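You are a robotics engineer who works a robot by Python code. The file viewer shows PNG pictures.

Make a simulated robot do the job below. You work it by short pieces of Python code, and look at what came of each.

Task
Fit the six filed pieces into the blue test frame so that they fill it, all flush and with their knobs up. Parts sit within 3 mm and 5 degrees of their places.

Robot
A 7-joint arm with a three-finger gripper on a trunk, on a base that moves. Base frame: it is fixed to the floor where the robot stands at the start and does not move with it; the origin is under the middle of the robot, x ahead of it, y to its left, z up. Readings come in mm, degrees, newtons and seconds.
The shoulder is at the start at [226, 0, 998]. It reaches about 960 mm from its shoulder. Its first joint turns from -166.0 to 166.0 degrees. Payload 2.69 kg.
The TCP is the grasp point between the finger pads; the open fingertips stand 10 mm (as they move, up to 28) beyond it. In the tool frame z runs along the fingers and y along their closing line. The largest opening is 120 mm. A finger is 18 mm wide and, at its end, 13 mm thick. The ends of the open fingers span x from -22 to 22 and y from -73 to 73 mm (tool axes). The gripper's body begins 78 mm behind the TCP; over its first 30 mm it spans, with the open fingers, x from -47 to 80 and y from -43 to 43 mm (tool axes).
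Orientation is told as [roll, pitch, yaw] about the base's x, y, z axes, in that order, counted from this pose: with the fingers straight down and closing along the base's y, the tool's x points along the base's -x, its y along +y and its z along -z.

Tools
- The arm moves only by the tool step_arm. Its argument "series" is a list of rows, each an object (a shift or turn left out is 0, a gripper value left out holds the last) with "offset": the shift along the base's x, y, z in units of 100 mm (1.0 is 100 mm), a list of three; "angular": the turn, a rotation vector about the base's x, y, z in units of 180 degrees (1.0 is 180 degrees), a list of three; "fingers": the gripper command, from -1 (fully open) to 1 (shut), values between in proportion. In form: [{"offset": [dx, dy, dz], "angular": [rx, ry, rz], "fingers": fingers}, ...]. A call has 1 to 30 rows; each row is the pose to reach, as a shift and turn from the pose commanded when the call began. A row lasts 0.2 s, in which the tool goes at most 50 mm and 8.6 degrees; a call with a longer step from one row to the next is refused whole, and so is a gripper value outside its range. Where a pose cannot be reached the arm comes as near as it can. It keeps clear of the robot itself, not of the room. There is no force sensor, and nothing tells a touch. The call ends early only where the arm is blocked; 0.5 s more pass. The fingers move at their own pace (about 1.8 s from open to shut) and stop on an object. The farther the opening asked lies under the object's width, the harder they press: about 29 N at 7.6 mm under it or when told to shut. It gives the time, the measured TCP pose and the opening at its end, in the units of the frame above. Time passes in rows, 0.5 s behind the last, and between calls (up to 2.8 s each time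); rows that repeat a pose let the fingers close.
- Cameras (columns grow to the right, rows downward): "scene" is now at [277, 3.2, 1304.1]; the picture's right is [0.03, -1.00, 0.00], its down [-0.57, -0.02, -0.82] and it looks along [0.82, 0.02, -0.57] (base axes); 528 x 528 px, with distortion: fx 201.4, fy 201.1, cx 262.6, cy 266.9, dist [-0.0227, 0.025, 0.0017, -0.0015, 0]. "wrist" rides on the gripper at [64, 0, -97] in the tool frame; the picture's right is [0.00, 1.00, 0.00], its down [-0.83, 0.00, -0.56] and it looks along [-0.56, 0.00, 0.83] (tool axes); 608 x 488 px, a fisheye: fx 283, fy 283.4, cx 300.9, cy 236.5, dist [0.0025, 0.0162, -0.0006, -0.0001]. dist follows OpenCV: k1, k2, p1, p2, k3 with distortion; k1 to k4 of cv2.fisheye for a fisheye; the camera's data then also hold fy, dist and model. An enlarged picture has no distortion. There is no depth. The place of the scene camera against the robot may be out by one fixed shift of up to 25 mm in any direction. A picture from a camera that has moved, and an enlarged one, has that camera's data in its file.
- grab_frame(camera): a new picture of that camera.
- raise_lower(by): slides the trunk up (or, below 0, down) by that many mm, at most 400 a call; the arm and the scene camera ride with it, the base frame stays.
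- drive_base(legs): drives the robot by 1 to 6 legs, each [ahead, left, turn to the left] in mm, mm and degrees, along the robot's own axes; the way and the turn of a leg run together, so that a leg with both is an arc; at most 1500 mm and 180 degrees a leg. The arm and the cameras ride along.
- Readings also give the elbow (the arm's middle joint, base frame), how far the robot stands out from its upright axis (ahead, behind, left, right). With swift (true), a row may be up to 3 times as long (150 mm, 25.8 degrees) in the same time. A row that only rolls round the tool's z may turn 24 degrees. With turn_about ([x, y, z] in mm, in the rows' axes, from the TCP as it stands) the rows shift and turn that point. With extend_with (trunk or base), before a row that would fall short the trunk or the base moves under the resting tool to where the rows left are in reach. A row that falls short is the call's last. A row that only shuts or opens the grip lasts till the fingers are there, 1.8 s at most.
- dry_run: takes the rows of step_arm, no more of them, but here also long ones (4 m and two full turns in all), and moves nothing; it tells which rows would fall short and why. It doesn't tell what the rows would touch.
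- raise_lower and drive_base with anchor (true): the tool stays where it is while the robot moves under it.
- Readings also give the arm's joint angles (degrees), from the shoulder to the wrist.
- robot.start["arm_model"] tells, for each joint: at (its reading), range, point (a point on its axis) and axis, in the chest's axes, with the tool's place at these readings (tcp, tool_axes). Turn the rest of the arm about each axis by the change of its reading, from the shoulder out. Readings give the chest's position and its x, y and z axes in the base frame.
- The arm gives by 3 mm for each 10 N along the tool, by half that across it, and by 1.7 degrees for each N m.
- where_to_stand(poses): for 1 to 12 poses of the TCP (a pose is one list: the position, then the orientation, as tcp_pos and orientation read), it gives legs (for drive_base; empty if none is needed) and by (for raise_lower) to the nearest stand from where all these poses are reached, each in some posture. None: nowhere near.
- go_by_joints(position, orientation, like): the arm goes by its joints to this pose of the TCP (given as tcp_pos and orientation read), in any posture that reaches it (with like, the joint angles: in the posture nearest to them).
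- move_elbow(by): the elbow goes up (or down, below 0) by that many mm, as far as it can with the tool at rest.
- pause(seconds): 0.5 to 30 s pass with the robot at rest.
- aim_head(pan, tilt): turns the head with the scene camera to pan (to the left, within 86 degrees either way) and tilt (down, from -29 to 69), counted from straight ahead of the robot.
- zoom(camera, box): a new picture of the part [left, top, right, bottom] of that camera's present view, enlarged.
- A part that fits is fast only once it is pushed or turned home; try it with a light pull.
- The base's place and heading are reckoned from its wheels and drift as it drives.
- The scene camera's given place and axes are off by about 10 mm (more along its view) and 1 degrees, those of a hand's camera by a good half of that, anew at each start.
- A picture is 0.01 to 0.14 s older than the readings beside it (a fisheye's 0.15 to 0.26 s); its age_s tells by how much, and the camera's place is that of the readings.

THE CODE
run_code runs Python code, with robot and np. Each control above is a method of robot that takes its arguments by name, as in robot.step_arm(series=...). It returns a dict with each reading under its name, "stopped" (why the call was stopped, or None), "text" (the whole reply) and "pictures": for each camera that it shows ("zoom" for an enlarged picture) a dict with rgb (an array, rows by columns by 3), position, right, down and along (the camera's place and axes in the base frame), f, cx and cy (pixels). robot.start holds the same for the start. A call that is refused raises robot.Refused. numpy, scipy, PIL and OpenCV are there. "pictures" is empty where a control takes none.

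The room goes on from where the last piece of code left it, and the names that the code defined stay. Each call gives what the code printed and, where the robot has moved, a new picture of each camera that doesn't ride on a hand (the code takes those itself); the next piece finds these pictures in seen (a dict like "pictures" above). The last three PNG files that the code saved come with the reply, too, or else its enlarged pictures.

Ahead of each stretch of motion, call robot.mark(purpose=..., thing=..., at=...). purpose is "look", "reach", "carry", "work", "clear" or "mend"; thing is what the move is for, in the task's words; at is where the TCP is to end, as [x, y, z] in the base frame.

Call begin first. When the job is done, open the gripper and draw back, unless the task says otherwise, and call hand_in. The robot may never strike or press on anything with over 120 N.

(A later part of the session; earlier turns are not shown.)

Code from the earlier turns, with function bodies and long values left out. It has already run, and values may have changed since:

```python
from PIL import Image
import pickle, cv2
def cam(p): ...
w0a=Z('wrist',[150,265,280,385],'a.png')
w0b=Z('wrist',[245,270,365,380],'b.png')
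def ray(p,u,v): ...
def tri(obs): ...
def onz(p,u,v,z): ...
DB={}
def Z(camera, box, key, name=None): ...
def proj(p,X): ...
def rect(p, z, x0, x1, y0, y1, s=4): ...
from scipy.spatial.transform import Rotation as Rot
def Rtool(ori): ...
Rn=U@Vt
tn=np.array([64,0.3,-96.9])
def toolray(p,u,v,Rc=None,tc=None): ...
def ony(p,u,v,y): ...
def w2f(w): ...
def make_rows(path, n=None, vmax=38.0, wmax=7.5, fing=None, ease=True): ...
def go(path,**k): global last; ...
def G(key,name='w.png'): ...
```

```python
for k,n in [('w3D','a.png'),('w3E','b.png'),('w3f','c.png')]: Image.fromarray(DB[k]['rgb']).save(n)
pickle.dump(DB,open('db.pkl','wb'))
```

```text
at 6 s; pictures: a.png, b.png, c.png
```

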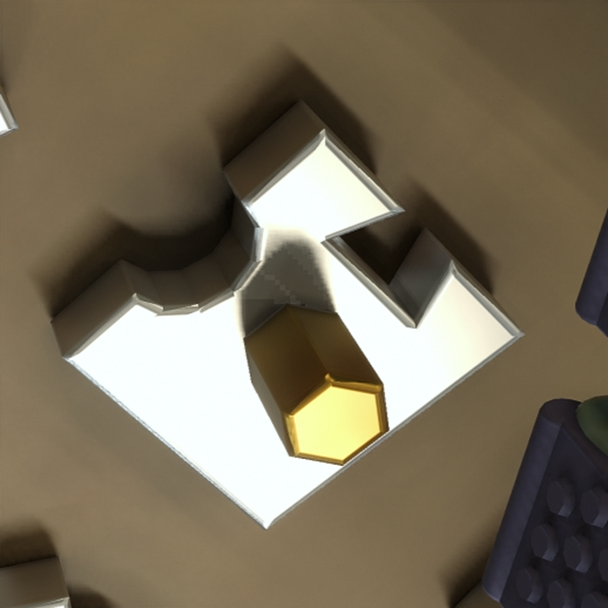

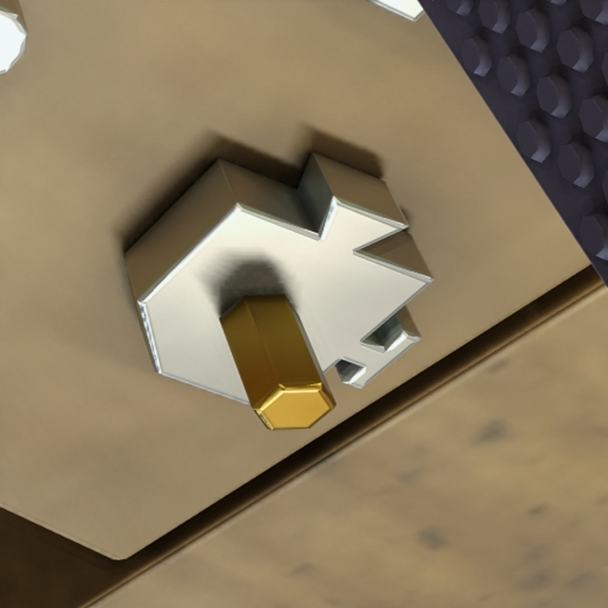

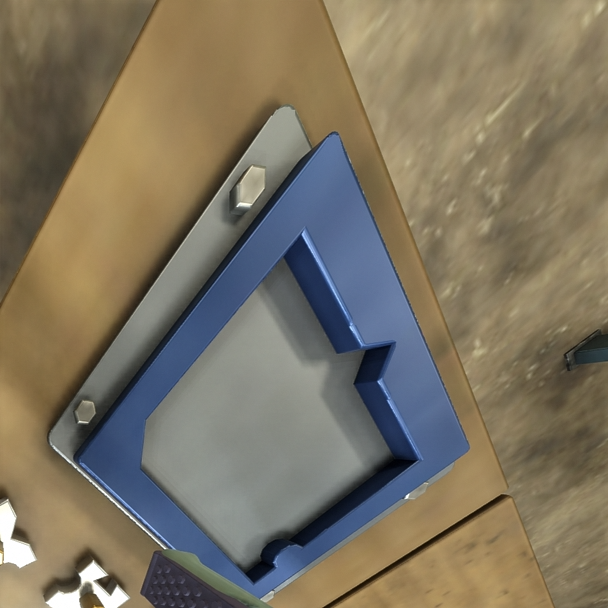

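```python
from scipy.optimize import least_squares
for k,p in [('w0a',w0a),('w0b',w0b)]:
    p=dict(p);p.update(camera='wrist',tcp=np.array(robot.start['tcp_pos']),ori=np.array(robot.start['orientation']));DB[k]=p
PT={ 'kA':('k',[('w0a',187,246),('w3A',295,408)]),
 'kB':('k',[('w0a',388,224),('w1p',348,167),('w2B',266,376),('w3B',307,404)]),
 'kC':('k',[('w0a',294,362),('w1p',257,373),('w3C',307,394)]),
 'kD':('k',[('w0a',457,339),('w1p',433,339),('w2EF',373,70),('w3D',335,421)]),
 'kE':('k',[('w0a',358,476),('w1p',337,533),('w2EF',128,427),('w3E',293,407)]),
 'kF':('k',[('w0a',505,436),('w1p',490,478),('w2EF',444,343)]),
 'b1':('p',[('w2B',190,151),('w3B',70,283),('w1p',311,80)]),
 'b2':('p',[('w2B',139,403),('w3B',241,560),('w1p',303,180)]),
 'b3':('p',[('w2B',395,496),('w3B',534,416),('w1p',413,210)]),
 'b4':('p',[('w2B',468,259),('w3B',385,101)]),
 'd1':('p',[('w2EF',301,96),('w3D',266,528),('w1p',405,353)]),
 'd2':('p',[('w2EF',491,102),('w3D',524,335),('w1p',502,351)]),
 'e1':('p',[('w2EF',66,368),('w3E',158,374)]),
 'e2':('p',[('w2EF',259,413),('w3E',432,279)]),
 'f1':('f',[('w0b',429,218),('w1f',437,165),('w2f',459,166),('w3f',303,232)]),
 'f2':('f',[('w0b',216,237),('w1f',194,196),('w2f',189,180),('w3f',146,420)]),
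 'f3':('f',[('w0b',182,269),('w1f',154,246),('w2f',135,232),('w3f',141,469)]),
 'f4':('f',[('w0b',235,460),('w1f',217,523),('w2f',146,529),('w3f',253,581)]),
 'f5':('f',[('w0b',454,442),('w1f',456,498),('w2f',397,520),('w3f',419,461)]),
 'f6':('f',[('w0b',466,337),('w1f',475,345),('w2f',453,362),('w3f',392,344)])}
import re
def vid(k): return re.match(r'[a-z]+\d+',k).group(0)
views=sorted({vid(o[0]) for v in PT.values() for o in v[1]})
vp={vid(k):(p['tcp'],p['ori']) for k,p in DB.items() if k[0]=='w'}
names=list(PT)
def campose(he,tcp,ori,d=np.zeros(6)):
    Rt=Rot.from_rotvec(np.radians(d[3:])).as_matrix()@Rtool(ori); t=tcp+d[:3]
    Rc=Rn@Rot.from_rotvec(np.radians(he[3:])).as_matrix()
    return Rt@Rc, t+Rt@(tn+he[:3])
def pj(p,R,t,X):
    Y=(np.asarray(X)-t)@R
    return np.stack([p['cx']+p['f']*Y[...,0]/Y[...,2],p['cy']+p['f']*Y[...,1]/Y[...,2]],-1)
def unpack(x):
    he=x[:6];zs=dict(zip('kpf',x[6:9]));d=x[9:9+6*len(views)].reshape(-1,6);P=x[9+6*len(views):].reshape(-1,2)
    return he,zs,d,P
def res(x,verbose=False):
    he,zs,d,P=unpack(x);r=[he[:3]/5,he[3:]/.6]
    C={}
    for v,dd in zip(views,d):
        r+=[dd[:3]/(np.array([4,4,.6]) if v=='w0' else .5),dd[3:]/(np.array([.15,.15,.5]) if v=='w0' else .15)];C[v]=campose(he,*vp[v],dd)
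    for n,xy in zip(names,P):
        for k,u,v in PT[n][1]:
            e=pj(DB[k],*C[vid(k)],np.r_[xy,zs[PT[n][0]]])-[u,v];r.append(e/1.5)
            if verbose and np.abs(e).max()>2.5: print(n,k,e)
    return np.concatenate(r)
x0=np.r_[np.zeros(6),892,870,880,np.zeros(6*len(views)),np.concatenate([onz(DB[PT[n][1][-1][0]],*PT[n][1][-1][1:],880)[:2] for n in names])]
S=least_squares(res,x0);he,zs,d,P=unpack(S.x);res(S.x,True)
cov=np.linalg.inv(S.jac.T@S.jac);sd=np.sqrt(np.diag(cov))
print('cost',S.cost,len(S.fun),'he',he,sd[:6],'zs',zs,sd[6:9]);print(d)
for n,xy in zip(names,P):print(n,xy)
Rc=Rn@Rot.from_rotvec(np.radians(he[3:])).as_matrix();tc=tn+he[:3]
def ony(p,u,v,y):
    o,d=toolray(p,u,v,Rc,tc);return o+d*(y-o[1])/d[1]
for uv in [(107,87),(77,181),(68,217),(39,293)]: print(uv,ony(DB['fR0'],*uv,60.5))
for uv in [(497,163),(527,260)]: print(uv,ony(DB['fL0'],*uv,-60.5))
```

```text
cost 13.608012258240038 160 he [-4.36 -3.23 -0.06  0.43 -0.22 -0.3 ] [1.17 1.19 5.   0.18 0.26 0.38] zs {'k': np.float64(896.6052199593838), 'p': np.float64(877.4032497075273), 'f': np.float64(884.7476513393423)} [5.21 5.33 5.21]
[[ 5.22  0.71  0.24 -0.07 -0.03  0.09]
 [-0.17  0.09 -0.11  0.05  0.03  0.06]
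 [ 0.14 -0.05  0.02 -0.05  0.02 -0.07]
 [-0.05 -0.05 -0.07  0.05 -0.03  0.01]]
kA [833.01 -75.42]
kB [816.98  14.99]
kC [916.72 -45.11]
kD [896.48  35.63]
kE [1018.41  -31.34]
kF [978.6   51.02]
b1 [789.55   0.35]
b2 [831.74 -12.65]
b3 [844.84  29.9 ]
b4 [802.24  43.02]
d1 [919.43  14.8 ]
d2 [917.48  59.14]
e1 [1019.44  -54.42]
e2 [1032.45   -3.2 ]
f1 [812.84 195.27]
f2 [824.29 119.72]
f3 [842.2  106.42]
f4 [961.92 124.98]
f5 [948.27 215.59]
f6 [878.9  214.33]
(107, 87) [21.08 60.5  10.3 ]
(77, 181) [ 2.81 60.5   9.73]
(68, 217) [-4.56 60.5   8.67]
(39, 293) [-24.2   60.5    9.71]
(497, 163) [ 10.99 -60.5    3.85]
(527, 260) [ -5.83 -60.5    4.03]
at 6 s; pictures: none, as the robot has not moved
```

```python
Z('wrist',[415,168,500,278],'fR1','a.png')
Z('wrist',[110,180,190,260],'fL1','b.png');
```

```text
fR1 4.54 times; it has an f, cx and cy of its own (608, 608, 3) 1284.0 -524.0 380.5
fL1 5.45 times; it has an f, cx and cy of its own (608, 608, 3) 1542.4 1245.7 412.2
at 6 s; pictures: a.png, b.png
```

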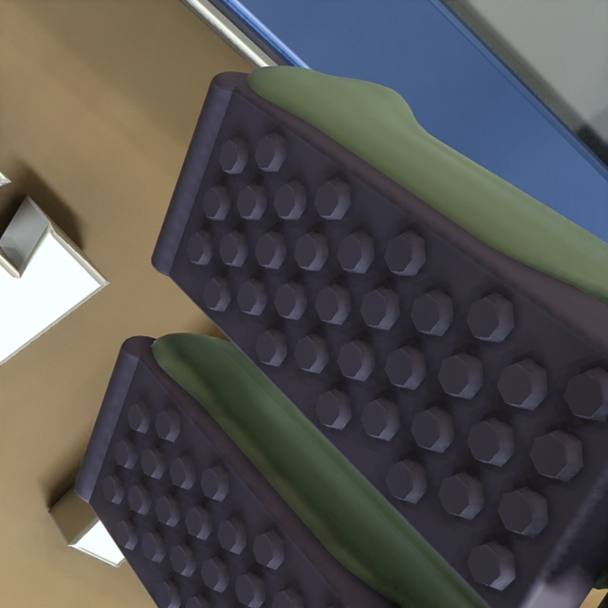

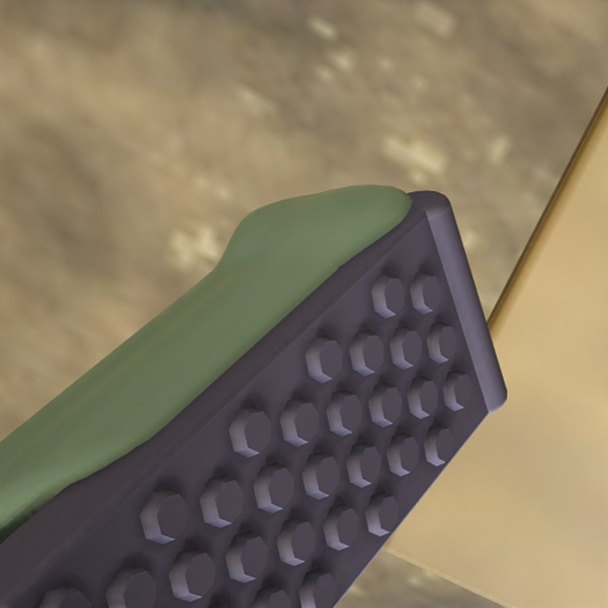

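```python
def col(c,pts): return [(c,(1-c%2)+2*i,u,v) for i,(u,v) in enumerate(pts)]
dR=col(0,[(270,152),(331,199),(404,254),(490,318),(590,394)])+col(1,[(232,156),(289,200),(354,252),(430,313),(521,384)])+col(2,[(250,201),(309,251),(377,308),(459,375),(556,455)])+col(3,[(215,203),(268,250),(331,304),(403,367),(490,442)])+col(4,[(232,249),(288,300),(354,360),(431,430),(521,510)])+col(5,[(199,248),(250,297),(310,353),(379,419),(459,495)])+col(6,[(215,294),(270,348),(332,410),(404,481),(490,565)])
dL=col(0,[(388,297),(325,360),(252,432),(165,517)])+col(1,[(426,293),(367,354),(301,423),(223,502),(132,593)])+col(2,[(406,349),(345,414),(275,488),(193,575)])+col(3,[(442,344),(386,405),(322,476),(248,558)])+col(4,[(423,398),(365,465),(298,542)])+col(5,[(457,391),(404,454),(343,527)])+col(6,[(440,444),(383,514)])
dR2=[(1,0,138,417),(0,1,167,424),(3,0,124,455),(2,1,152,463),(1,2,181,472),(0,3,215,483),(5,0,112,490),(4,1,138,499),(3,2,166,511),(2,3,197,522),(1,4,231,535),(0,5,268,550)]
def fres(he,q):
    xo,px,z0,pz,tilt=q
    Rc=Rn@Rot.from_rotvec(np.radians(he[3:])).as_matrix();tc=tn+he[:3];r=[]
    for D,key,xf,sg in [(dR,'fR1',xo,1),(dR2,'fR1',-xo,1),(dL,'fL1',0,-1)]:
        D=np.array(D,float)
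        X=np.stack([xf+(3-D[:,0])*px, sg*(60.05+np.radians(tilt)*D[:,1]*pz), z0-D[:,1]*pz],1)
        r.append((pj(DB[key],Rc,tc,X)-D[:,2:]).ravel())
    return np.concatenate(r)
def res2(x):
    q=x[-5:];return np.r_[res(x[:-5]),fres(x[:6],q)/2.0,q[4]/1.,(q[2]-5)/1]
S2=least_squares(res2,np.r_[S.x,13,2.1,5,3.8,0]);he,zs,d,P=unpack(S2.x[:-5]);res(S2.x[:-5],True)
cov=np.linalg.inv(S2.jac.T@S2.jac);sd=np.sqrt(np.diag(cov))
print('cost',S2.cost,len(S2.fun),'he',he,sd[:6],'zs',zs,sd[6:9],'q',S2.x[-5:]);print(d);print(np.std(fres(he,S2.x[-5:])))
for n,xy in zip(names,P):print(n,xy)
Rc=Rn@Rot.from_rotvec(np.radians(he[3:])).as_matrix();tc=tn+he[:3]
for y in (60.8,62):
  for uv in [(213,80),(152,261),(123,343),(76,490)]: print(uv,ony(DB['fR1'],*uv,y))
  for uv in [(450,200),(508,398)]: print(uv,ony(DB['fL1'],*uv,-y))
```

```text
cost 24.481076011992446 306 he [-5.09 -1.27  4.71  0.33 -0.22 -0.22] [0.21 0.25 0.99 0.12 0.11 0.02] zs {'k': np.float64(890.5003907012343), 'p': np.float64(870.8083422909282), 'f': np.float64(878.800613207119)} [1.67 1.9  1.58] q [12.96  2.1   4.82  4.17  1.61]
[[ 3.91  0.68  0.27 -0.09 -0.03  0.1 ]
 [-0.21  0.01  0.04 -0.01 -0.01  0.07]
 [ 0.58 -0.49  0.07 -0.14 -0.01 -0.07]
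 [-0.43  0.47 -0.3   0.1  -0.    0.01]]
0.5998933181419015
kA [835.14 -75.13]
kB [819.06  15.95]
kC [919.58 -44.76]
kD [899.25  36.62]
kE [1022.33  -31.1 ]
kF [982.17  52.02]
b1 [791.51   1.15]
b2 [834.07 -12.04]
b3 [847.34  30.87]
b4 [804.35  44.16]
d1 [922.69  15.51]
d2 [920.76  60.28]
e1 [1023.81  -54.59]
e2 [1037.03   -2.85]
f1 [814.98 197.34]
f2 [826.42 121.38]
f3 [844.44 107.98]
f4 [965.13 126.54]
f5 [951.45 217.77]
f6 [881.52 216.51]
(213, 80) [20.8  60.8  12.14]
(152, 261) [ 3.6  60.8  12.12]
(123, 343) [-5.36 60.8  12.32]
(76, 490) [-22.86  60.8   11.88]
(450, 200) [  7.75 -60.8   12.74]
(508, 398) [ -9.75 -60.8   12.41]
(213, 80) [20.06 62.   14.17]
(152, 261) [ 2.53 62.   14.14]
(123, 343) [-6.61 62.   14.35]
(76, 490) [-24.45  62.    13.9 ]
(450, 200) [  6.73 -62.    14.84]
(508, 398) [-11.13 -62.    14.51]
at 6 s; pictures: none, as the robot has not moved
```

```python
robot.mark(purpose='reach',thing='filed piece with the round notch and stepped tab',at=[819,16,902])
r=go([([818.8,16.2,930],-47.3)],n=7,fing=w2f(30))
G('w4')
Z('wrist',[215,110,395,290],'w4B','a.png')
Z('wrist',[240,150,370,280],'w4g','b.png');
```

```text
rows 7 stopped None cmd [818.8  16.2 930. ] -47.3 read [818.5, 18.7, 930.1] [0.1, 0.2, -47.3] w 29.6 J [64.6, 109.2, -71.8, 123.6, -64.0, 93.5, -69.7] elbow [628.6, -289.6, 1127.4] chest [353.1, 1.1, 998.3]
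w4B 3.04 times; it has an f, cx and cy of its own (608, 608, 3) 860.1 288.9 432.6
w4g 4.45 times; it has an f, cx and cy of its own (608, 608, 3) 1258.9 284.0 407.0
at 7 s; pictures: scene, w.png, a.png, b.png
```

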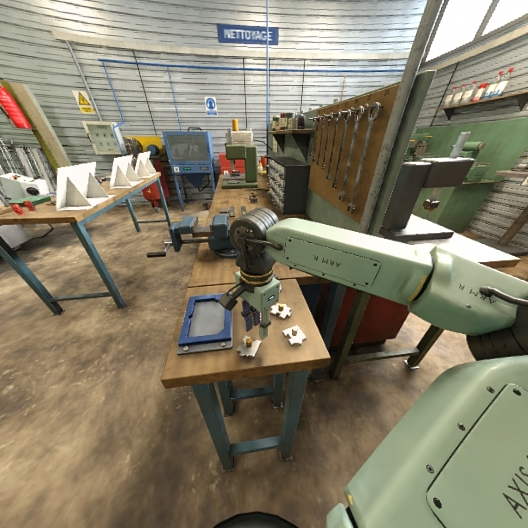

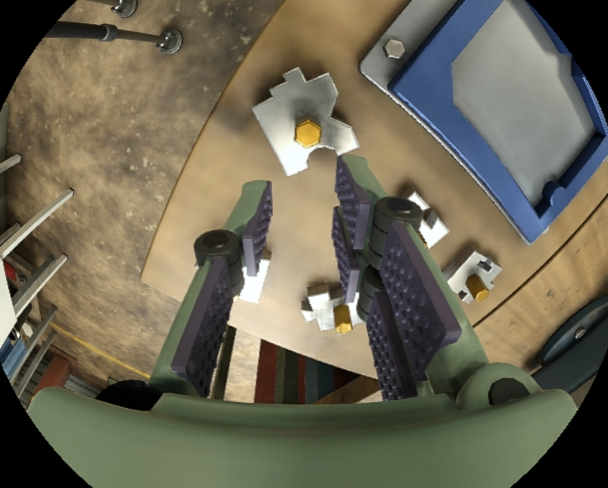

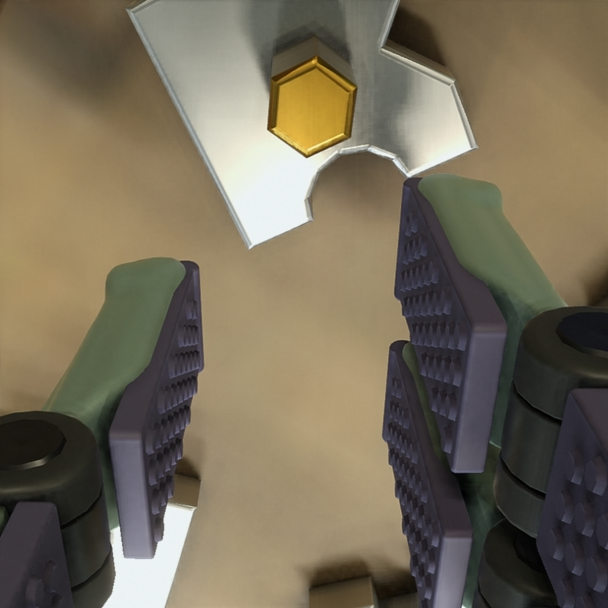

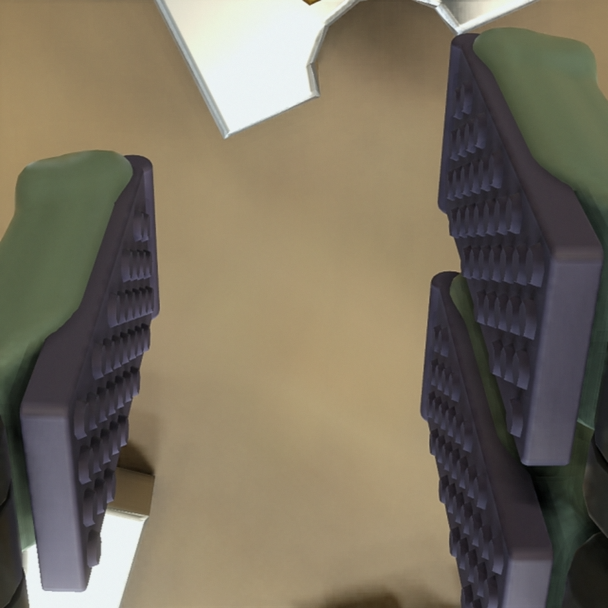

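```python
DB['w4g2']=DB['w4B']
Z('wrist',[243,58,369,184],'w4B','a.png')
Z('wrist',[355,20,590,250],'w4f')
Z('wrist',[435,240,515,320],'w4F','b.png')
def onx(p,u,v,x):
    o,d=toolray(p,u,v,Rc,tc);return o+d*(x-o[0])/d[0]
g=DB['w4g']
print(onx(g,140,156,9),onx(g,463,34,22),onx(g,443,272,-4), onx(g,158,312,-9),onx(g,440,205,4),onx(g,422,413,-22))
print(onx(g,70,410,9),onx(g,553,255,22),onx(g,512,555,-4))
Image.fromarray(DB['w4f']['rgb']).save('c.png')
```

```text
w4B 3.87 times; it has an f, cx and cy of its own (608, 608, 3) 1096.3 279.9 813.3
w4f 0.97 times; it has an f, cx and cy of its own (608, 608, 3) 274.1 19.9 587.7
w4F 4.70 times; it has an f, cx and cy of its own (608, 608, 3) 1329.6 -681.2 43.8
[  9.   -15.94  29.33] [22.   15.93 28.79] [-4.   16.1  29.43] [ -9.   -14.91  28.91] [ 4.   15.13 29.09] [-22.    15.02  28.88]
[  9.   -16.22 -17.56] [ 22.    16.46 -18.29] [ -4.    16.71 -17.61]
at 7 s; pictures: a.png, b.png, c.png
```

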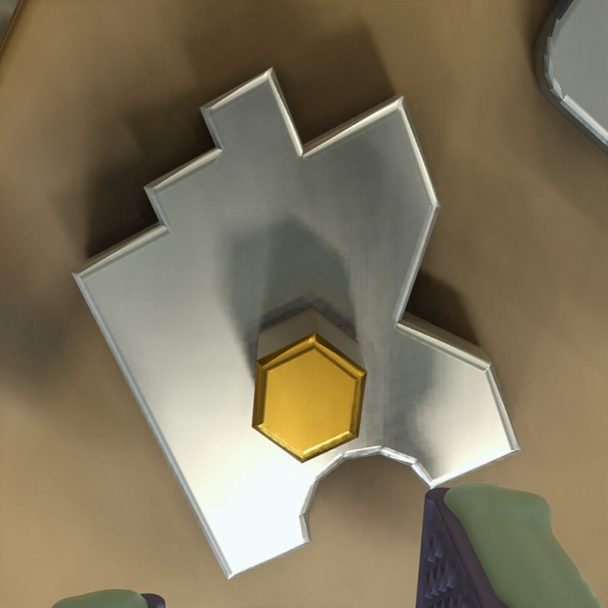

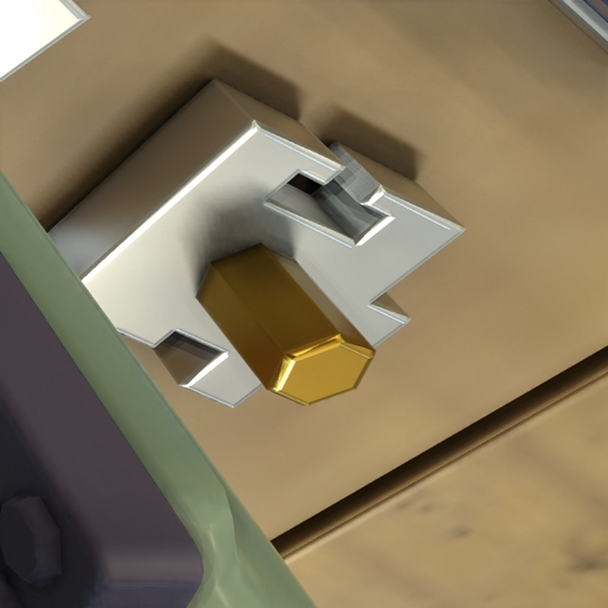

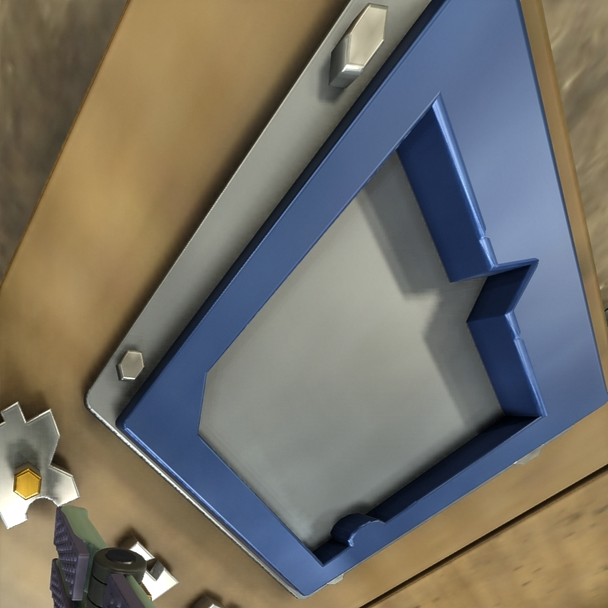

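```python
PT['kB'][1].append(('w4B',309,397));PT['kF'][1].append(('w4F',322,372))
for n,uv in [('b1',(73,273)),('b2',(229,580)),('b3',(521,450)),('b4',(403,95))]: PT[n][1].append(('w4B',*uv))
for n,uv in [('f1',(439,96)),('f2',(206,373)),('f3',(199,434)),('f4',(323,565)),('f5',(544,416)),('f6',(537,260))]: PT[n][1].append(('w4f',*uv))
views=sorted({vid(o[0]) for v in PT.values() for o in v[1]})
vp={vid(k):(p['tcp'],p['ori']) for k,p in DB.items() if k[0]=='w'}
x0=np.r_[he,zs['k'],zs['p'],zs['f'],np.zeros(6*len(views)),P.ravel(),S2.x[-5:]]
def res2(x):
    q=x[-5:];return np.r_[res(x[:-5]),fres(x[:6],q)/2.0,q[4]/1.,(q[2]-3.6)/.2,(q[0]-13)/.05]
S2=least_squares(res2,x0);he,zs,d,P=unpack(S2.x[:-5]);res(S2.x[:-5],True)
print('cost',S2.cost,len(S2.fun),'he',he,'zs',zs,'q',S2.x[-5:]);print(d)
PP=dict(zip(names,P));print({k:v.tolist() for k,v in zip(names,P.round(2))})
V={v:campose(he,*vp[v],dd) for v,dd in zip(views,d)}
def Rz(a): return Rot.from_euler('z',a,degrees=True).as_matrix()
def rect2(key,c,th,z,half=(34,34),s=8,pose=None):
    R,t=pose or V[vid(key)]
    us=-half[0]+(np.arange(int(2*half[0]*s))+.5)/s; vs=half[1]-(np.arange(int(2*half[1]*s))+.5)/s
    Uu,Vv=np.meshgrid(us,vs)
    X=np.stack([Uu,Vv,np.zeros_like(Uu)],-1)@Rz(th-90).T+np.r_[c,z]
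    uv=pj(DB[key],R,t,X).astype(np.float32)
    return cv2.remap(DB[key]['rgb'],uv[...,0],uv[...,1],cv2.INTER_CUBIC)
def grid(im,half=(34,34),s=8,step=10):
    im=im.copy()
    for a in range(-200,201,step):
        x=int((a+half[0])*s);y=int((half[1]-a)*s)
        if 0<=x<im.shape[1]: cv2.line(im,(x,0),(x,8),(255,0,0),1);cv2.putText(im,str(a),(x-8,20),0,.35,(255,0,0))
        if 0<=y<im.shape[0]: cv2.line(im,(0,y),(8,y),(255,0,0),1);cv2.putText(im,str(a),(10,y+4),0,.35,(255,0,0))
    return im
TH={'A':8.5-70,'B':-17.2,'C':8.5-130,'D':8.5-186,'E':18.5,'F':8.5-83}
ims={k:grid(rect2(key,PP['k'+k],TH[k],zs['p'])) for k,key in [('A','w3A'),('B','w4B'),('C','w3C'),('D','w3D'),('E','w3E'),('F','w2EF')]}
Image.fromarray(np.vstack([np.hstack([ims['A'],ims['B']]),np.hstack([ims['C'],ims['F']])])).save('a.png')
Image.fromarray(np.hstack([ims['D'],ims['E']])).save('b.png')
fc=(PP['f1']+PP['f4'])/2;print(fc)
Image.fromarray(grid(rect2('w2f',fc,8.5,zs['f'],half=(70,95),s=6),(70,95),6)).save('c.png')
```

```text
kA w0a [11.06  3.63]
kA w3A [-3.46  2.4 ]
kB w0a [6.81 7.21]
kB w1p [ 6.96 -3.42]
kB w2B [ 10.61 -12.02]
kB w3B [ 1.   -8.18]
kB w4B [-5.3  20.32]
kC w1p [ 1.46 -3.74]
kD w0a [-2.79  3.56]
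kD w1p [ 0.46 -5.2 ]
kD w2EF [ 1.39 -3.29]
kE w0a [-4.95 -0.86]
kE w1p [-2.12 -4.6 ]
kE w2EF [-0.98  4.22]
kE w3E [ 1.87 -2.84]
kF w0a [-12.89   7.89]
kF w1p [-6.97  1.94]
kF w2EF [-11.12  12.2 ]
kF w4F [  4.46 -13.34]
b1 w2B [4.27 5.42]
b1 w3B [-6.99 -5.21]
b1 w1p [4.   7.87]
b1 w4B [-2.19  3.95]
b2 w2B [4.29 1.63]
b2 w3B [-2.33 -3.7 ]
b2 w1p [2.52 2.24]
b2 w4B [-3.05  5.04]
b3 w3B [ 0.91 -4.67]
b3 w1p [-4.04  0.84]
b3 w4B [-0.16  4.36]
b4 w2B [-0.07  4.55]
b4 w3B [-0.64 -7.08]
b4 w4B [-2.22  4.36]
d1 w2EF [-0.11 -3.99]
d1 w3D [3.49 2.23]
d1 w1p [-4.46 -4.49]
d2 w2EF [-3.61 -4.35]
d2 w3D [6.06 0.3 ]
d2 w1p [-10.69  -4.92]
e2 w2EF [-1.95 -4.92]
e2 w3E [2.58 1.91]
f1 w0b [ 1.64 -4.48]
f1 w2f [-1.52 -5.52]
f1 w3f [-4.22 12.94]
f1 w4f [ 9.91 -0.95]
f2 w0b [-2.46 -4.31]
f2 w1f [-2.08  3.83]
f2 w2f [-8.91  2.75]
f2 w3f [-3.71 14.52]
f2 w4f [ 13.08 -21.16]
f3 w0b [-3.32 -3.85]
f3 w1f [-0.51  4.2 ]
f3 w2f [-6.94  4.47]
f3 w3f [-2.99 10.88]
f3 w4f [  8.13 -21.12]
f4 w0b [-2.29 -3.85]
f4 w3f [-0.96  5.31]
f4 w4f [-0.55 -5.77]
f5 w1f [5.15 0.61]
f5 w2f [ 4.09 -2.95]
f5 w3f [-0.33  2.88]
f5 w4f [-6.43  2.75]
f6 w0b [ 2.83 -2.49]
f6 w1f [ 3.22 -0.87]
f6 w3f [-0.24  5.85]
cost 2588.6506886135885 337 he [-5.88 -1.66  2.96  0.77 -0.05 -0.24] zs {'k': np.float64(907.6634045877786), 'p': np.float64(905.2576592556027), 'f': np.float64(880.3750724439238)} q [12.93  2.09  3.48  4.21  1.03]
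[[  9.82   4.93  -0.39  -0.61  -0.08  -0.01]
 [  0.02   0.03  -0.53   0.67   0.05  -0.67]
 [ -0.71   2.9   -4.5    0.68  -0.45  -1.34]
 [ -8.39   8.47  -1.7   -0.81  -0.82  -1.38]
 [  8.93 -11.48   7.     0.95   2.06   3.61]]
{'kA': [819.78, -55.74], 'kB': [806.24, 28.57], 'kC': [897.57, -30.02], 'kD': [880.29, 44.6], 'kE': [991.85, -19.42], 'kF': [961.18, 54.1], 'b1': [779.37, 19.85], 'b2': [814.53, 8.25], 'b3': [826.33, 43.58], 'b4': [791.07, 55.34], 'd1': [889.23, 29.18], 'd2': [888.3, 66.37], 'e1': [972.71, -31.41], 'e2': [984.63, 11.44], 'f1': [813.26, 199.85], 'f2': [825.04, 123.04], 'f3': [842.8, 109.92], 'f4': [961.5, 128.15], 'f5': [948.96, 219.92], 'f6': [879.7, 219.1]}
[887.38 164.  ]
at 7 s; pictures: a.png, b.png, c.png
```

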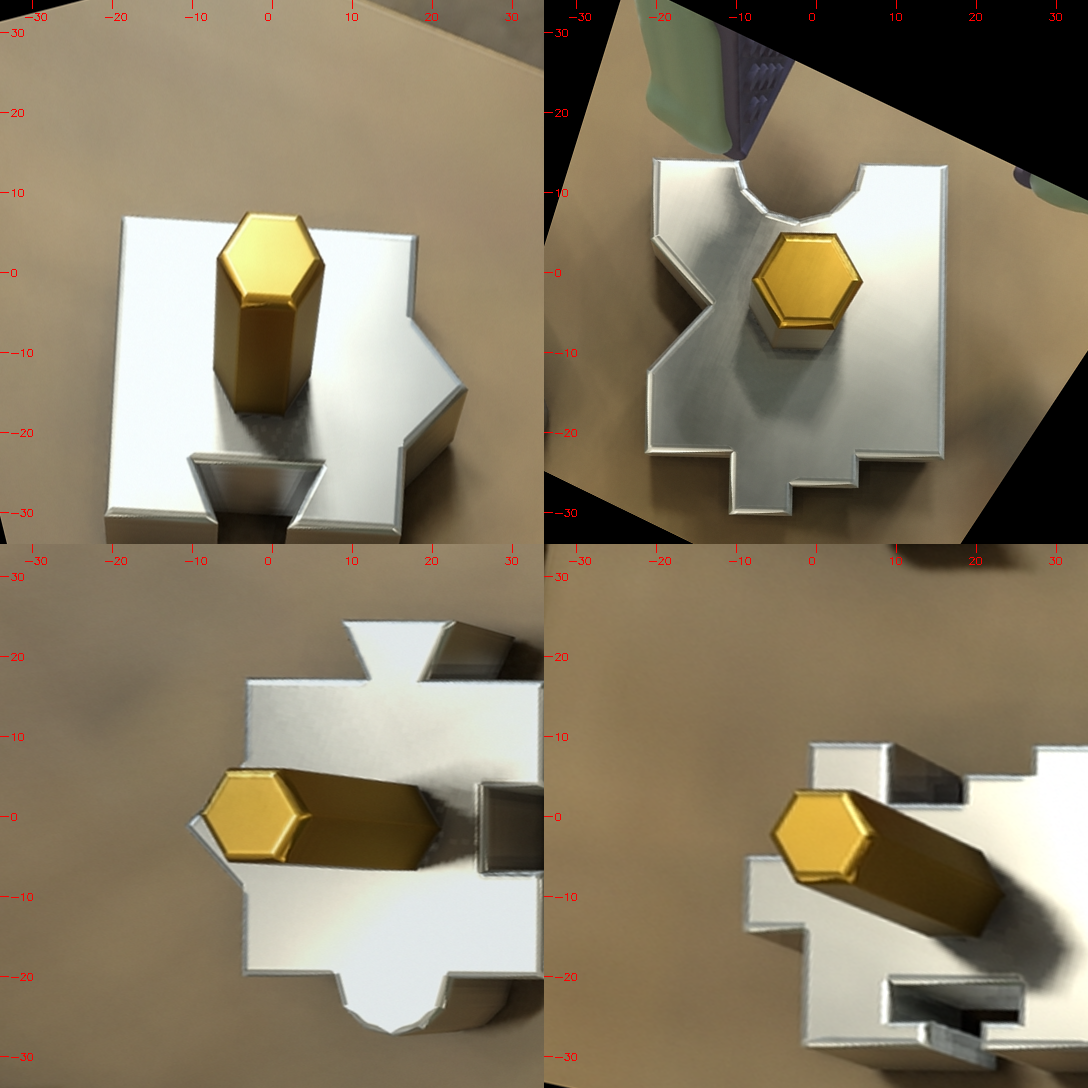

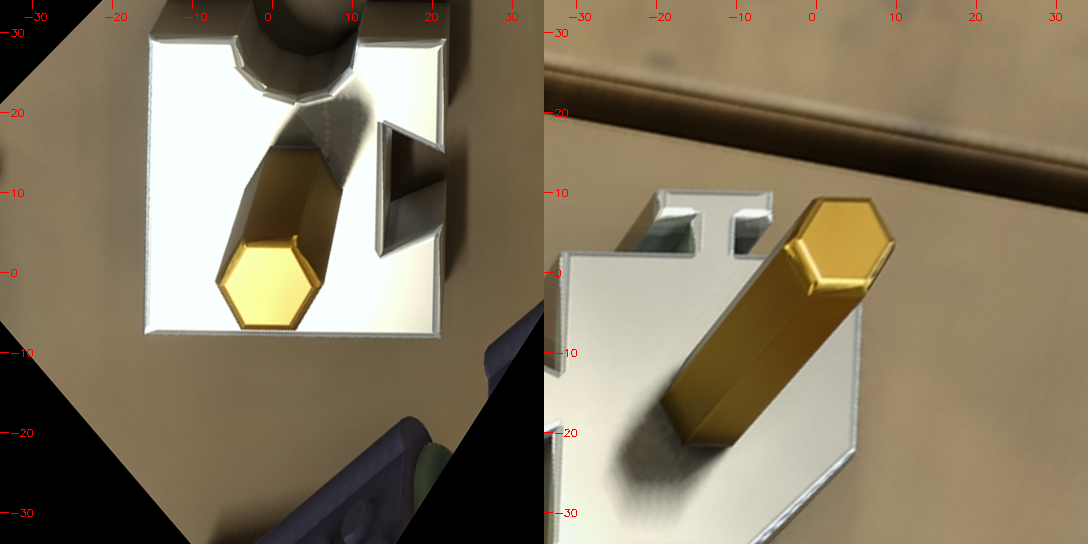

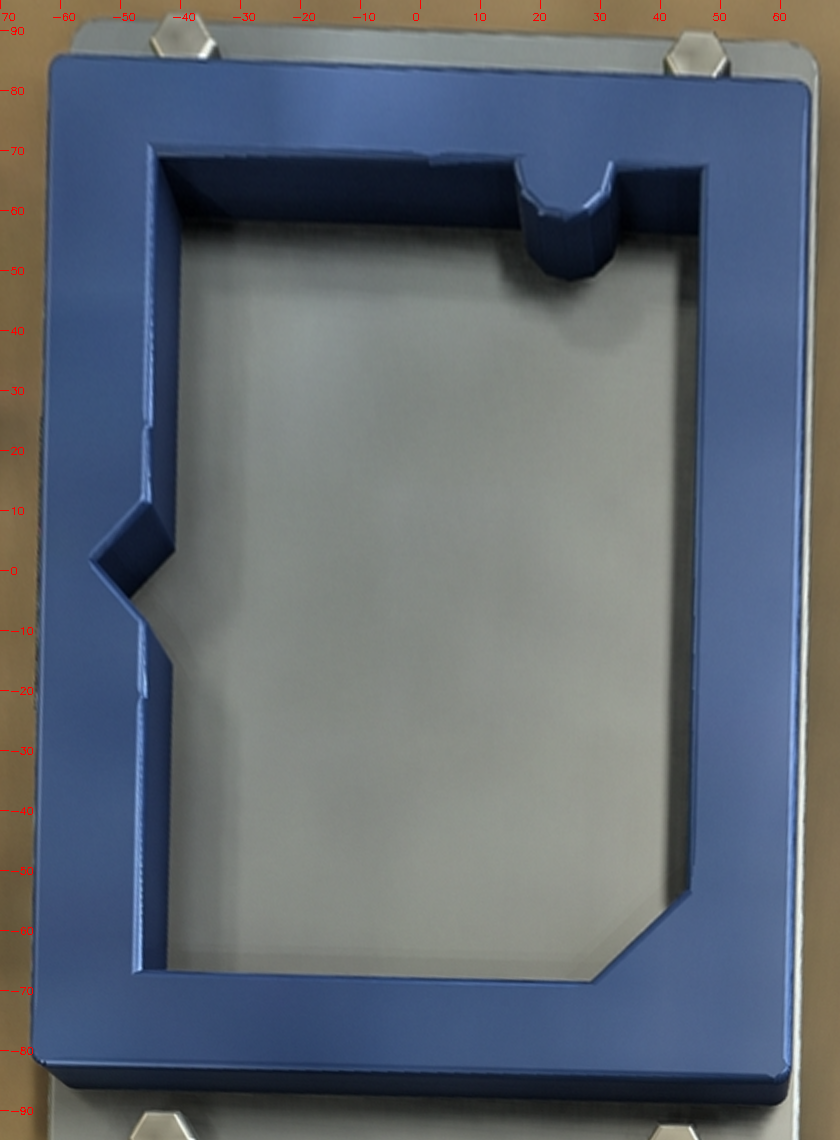

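```python
Z('scene',[205,240,320,355],'s4p')
Z('scene',[225,305,305,385],'s4B','b.png')
Image.fromarray(np.hstack([DB['s3p']['rgb'],DB['s4p']['rgb']])).save('a.png')
# redo the fit without piece B in view 4
for n in ['kB','b1','b2','b3','b4']: PT[n]=(PT[n][0],[o for o in PT[n][1] if o[0]!='w4B'])
S2=least_squares(res2,x0);he,zs,d,P=unpack(S2.x[:-5]);res(S2.x[:-5],True)
print('cost',S2.cost,len(S2.fun),'he',he,'zs',zs,'q',S2.x[-5:]);print(d)
PP=dict(zip(names,P));print({k:v.tolist() for k,v in zip(names,P.round(2))})
V={v:campose(he,*vp[v],dd) for v,dd in zip(views,d)}
def bp(key,u,v,z,pose=None):
    R,t=pose or V[vid(key)];p=DB[key];dd=R@np.array([(u-p['cx'])/p['f'],(v-p['cy'])/p['f'],1]);return t+dd*(z-t[2])/dd[2]
print('knob now',bp('w4B',309,397,zs['k']))
q=[bp('w4B',*uv,zs['p']) for uv in [(73,273),(229,580),(521,450),(403,95)]]
for a,n in zip(q,['b1','b2','b3','b4']): print(n,a,a[:2]-PP[n])
```

```text
s4p 4.57 times; it has an f, cx and cy of its own (528, 528, 3) 920.6 263.7 123.6
s4B 6.56 times; it has an f, cx and cy of its own (528, 528, 3) 1321.1 247.2 -250.2
cost 32.05513761146911 327 he [-5.17 -1.53  3.45  0.36 -0.1  -0.22] zs {'k': np.float64(890.7621776467378), 'p': np.float64(871.0792017900252), 'f': np.float64(879.2885235295772)} q [12.97  2.1   3.59  4.17  1.53]
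[[ 3.35  0.68  0.31 -0.09 -0.03  0.11]
 [-0.28  0.14  0.06  0.03  0.02  0.09]
 [ 0.56 -0.26 -0.08 -0.11  0.03 -0.04]
 [-0.33  0.83 -0.8   0.12  0.09  0.04]
 [-0.   -0.72  0.61  0.03 -0.21 -0.06]]
{'kA': [835.37, -74.82], 'kB': [819.19, 16.32], 'kC': [919.86, -44.25], 'kD': [899.51, 37.18], 'kE': [1022.59, -30.35], 'kF': [982.15, 53.12], 'b1': [791.56, 1.48], 'b2': [834.21, -11.64], 'b3': [847.47, 31.36], 'b4': [804.37, 44.6], 'd1': [922.91, 16.12], 'd2': [920.98, 60.95], 'e1': [1023.98, -53.78], 'e2': [1037.25, -2.03], 'f1': [814.83, 198.27], 'f2': [826.36, 122.02], 'f3': [844.53, 108.72], 'f4': [965.17, 127.33], 'f5': [951.56, 218.77], 'f6': [881.56, 217.42]}
knob now [800.55  40.64 890.76]
b1 [771.79  28.19 871.08] [-19.77  26.71]
b2 [813.26  11.25 871.08] [-20.95  22.88]
b3 [830.04  52.69 871.08] [-17.42  21.33]
b4 [788.47  69.62 871.08] [-15.9   25.02]
at 7 s; pictures: b.png, a.png
```

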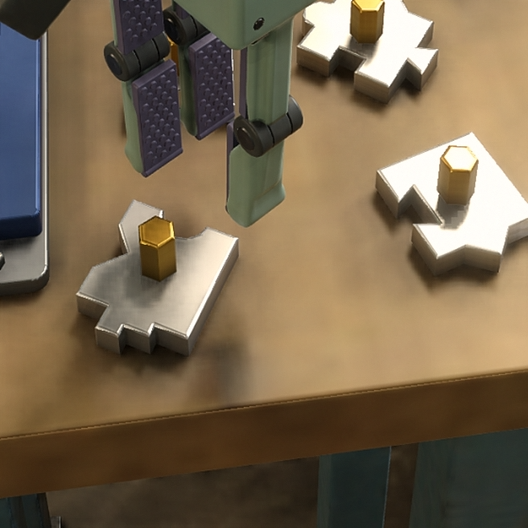

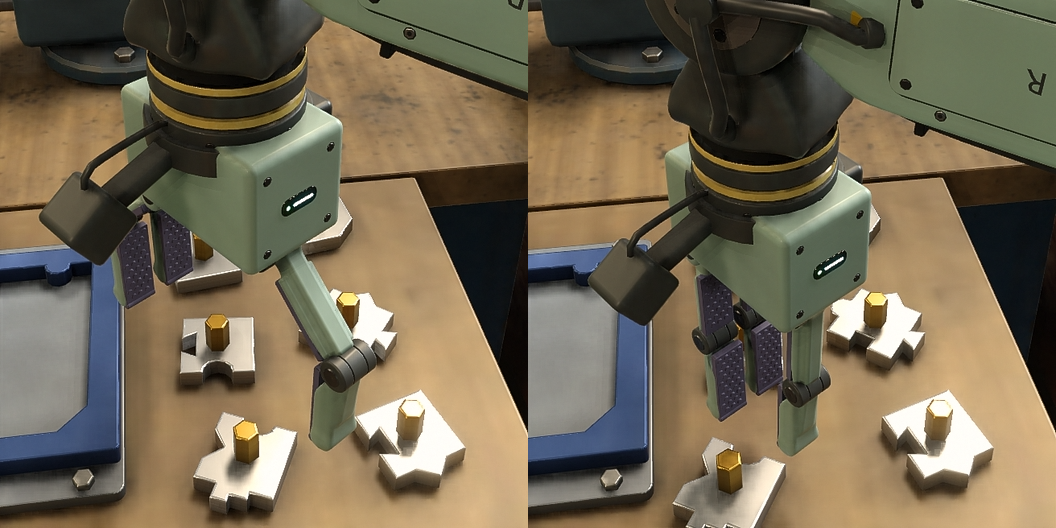

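```python
PP['kB']=bp('w4B',309,397,zs['k'])[:2]
TH={'A':8.5-72,'B':np.degrees(np.arctan2(*(q[1]-q[0])[1::-1])),'C':8.5-130.5,'D':8.5-186,'E':18.0,'F':8.5-83}
print(TH)
ims={k:grid(rect2(key,PP['k'+k],TH[k],zs['p'])) for k,key in [('A','w3A'),('B','w4B'),('C','w3C'),('D','w3D'),('E','w3E'),('F','w2EF')]}
Image.fromarray(np.vstack([np.hstack([ims['A'],ims['B']]),np.hstack([ims['C'],ims['F']])])).save('a.png')
Image.fromarray(np.hstack([ims['D'],ims['E']])).save('b.png')
fc=(PP['f1']+PP['f4'])/2;print(fc)
Image.fromarray(grid(rect2('w2f',fc,8.5,zs['f'],half=(70,95),s=6),(70,95),6)).save('c.png')
```

```text
{'A': -63.5, 'B': np.float64(-22.223954417086517), 'C': -122.0, 'D': -177.5, 'E': 18.0, 'F': -74.5}
[890.  162.8]
at 7 s; pictures: a.png, b.png, c.png
```

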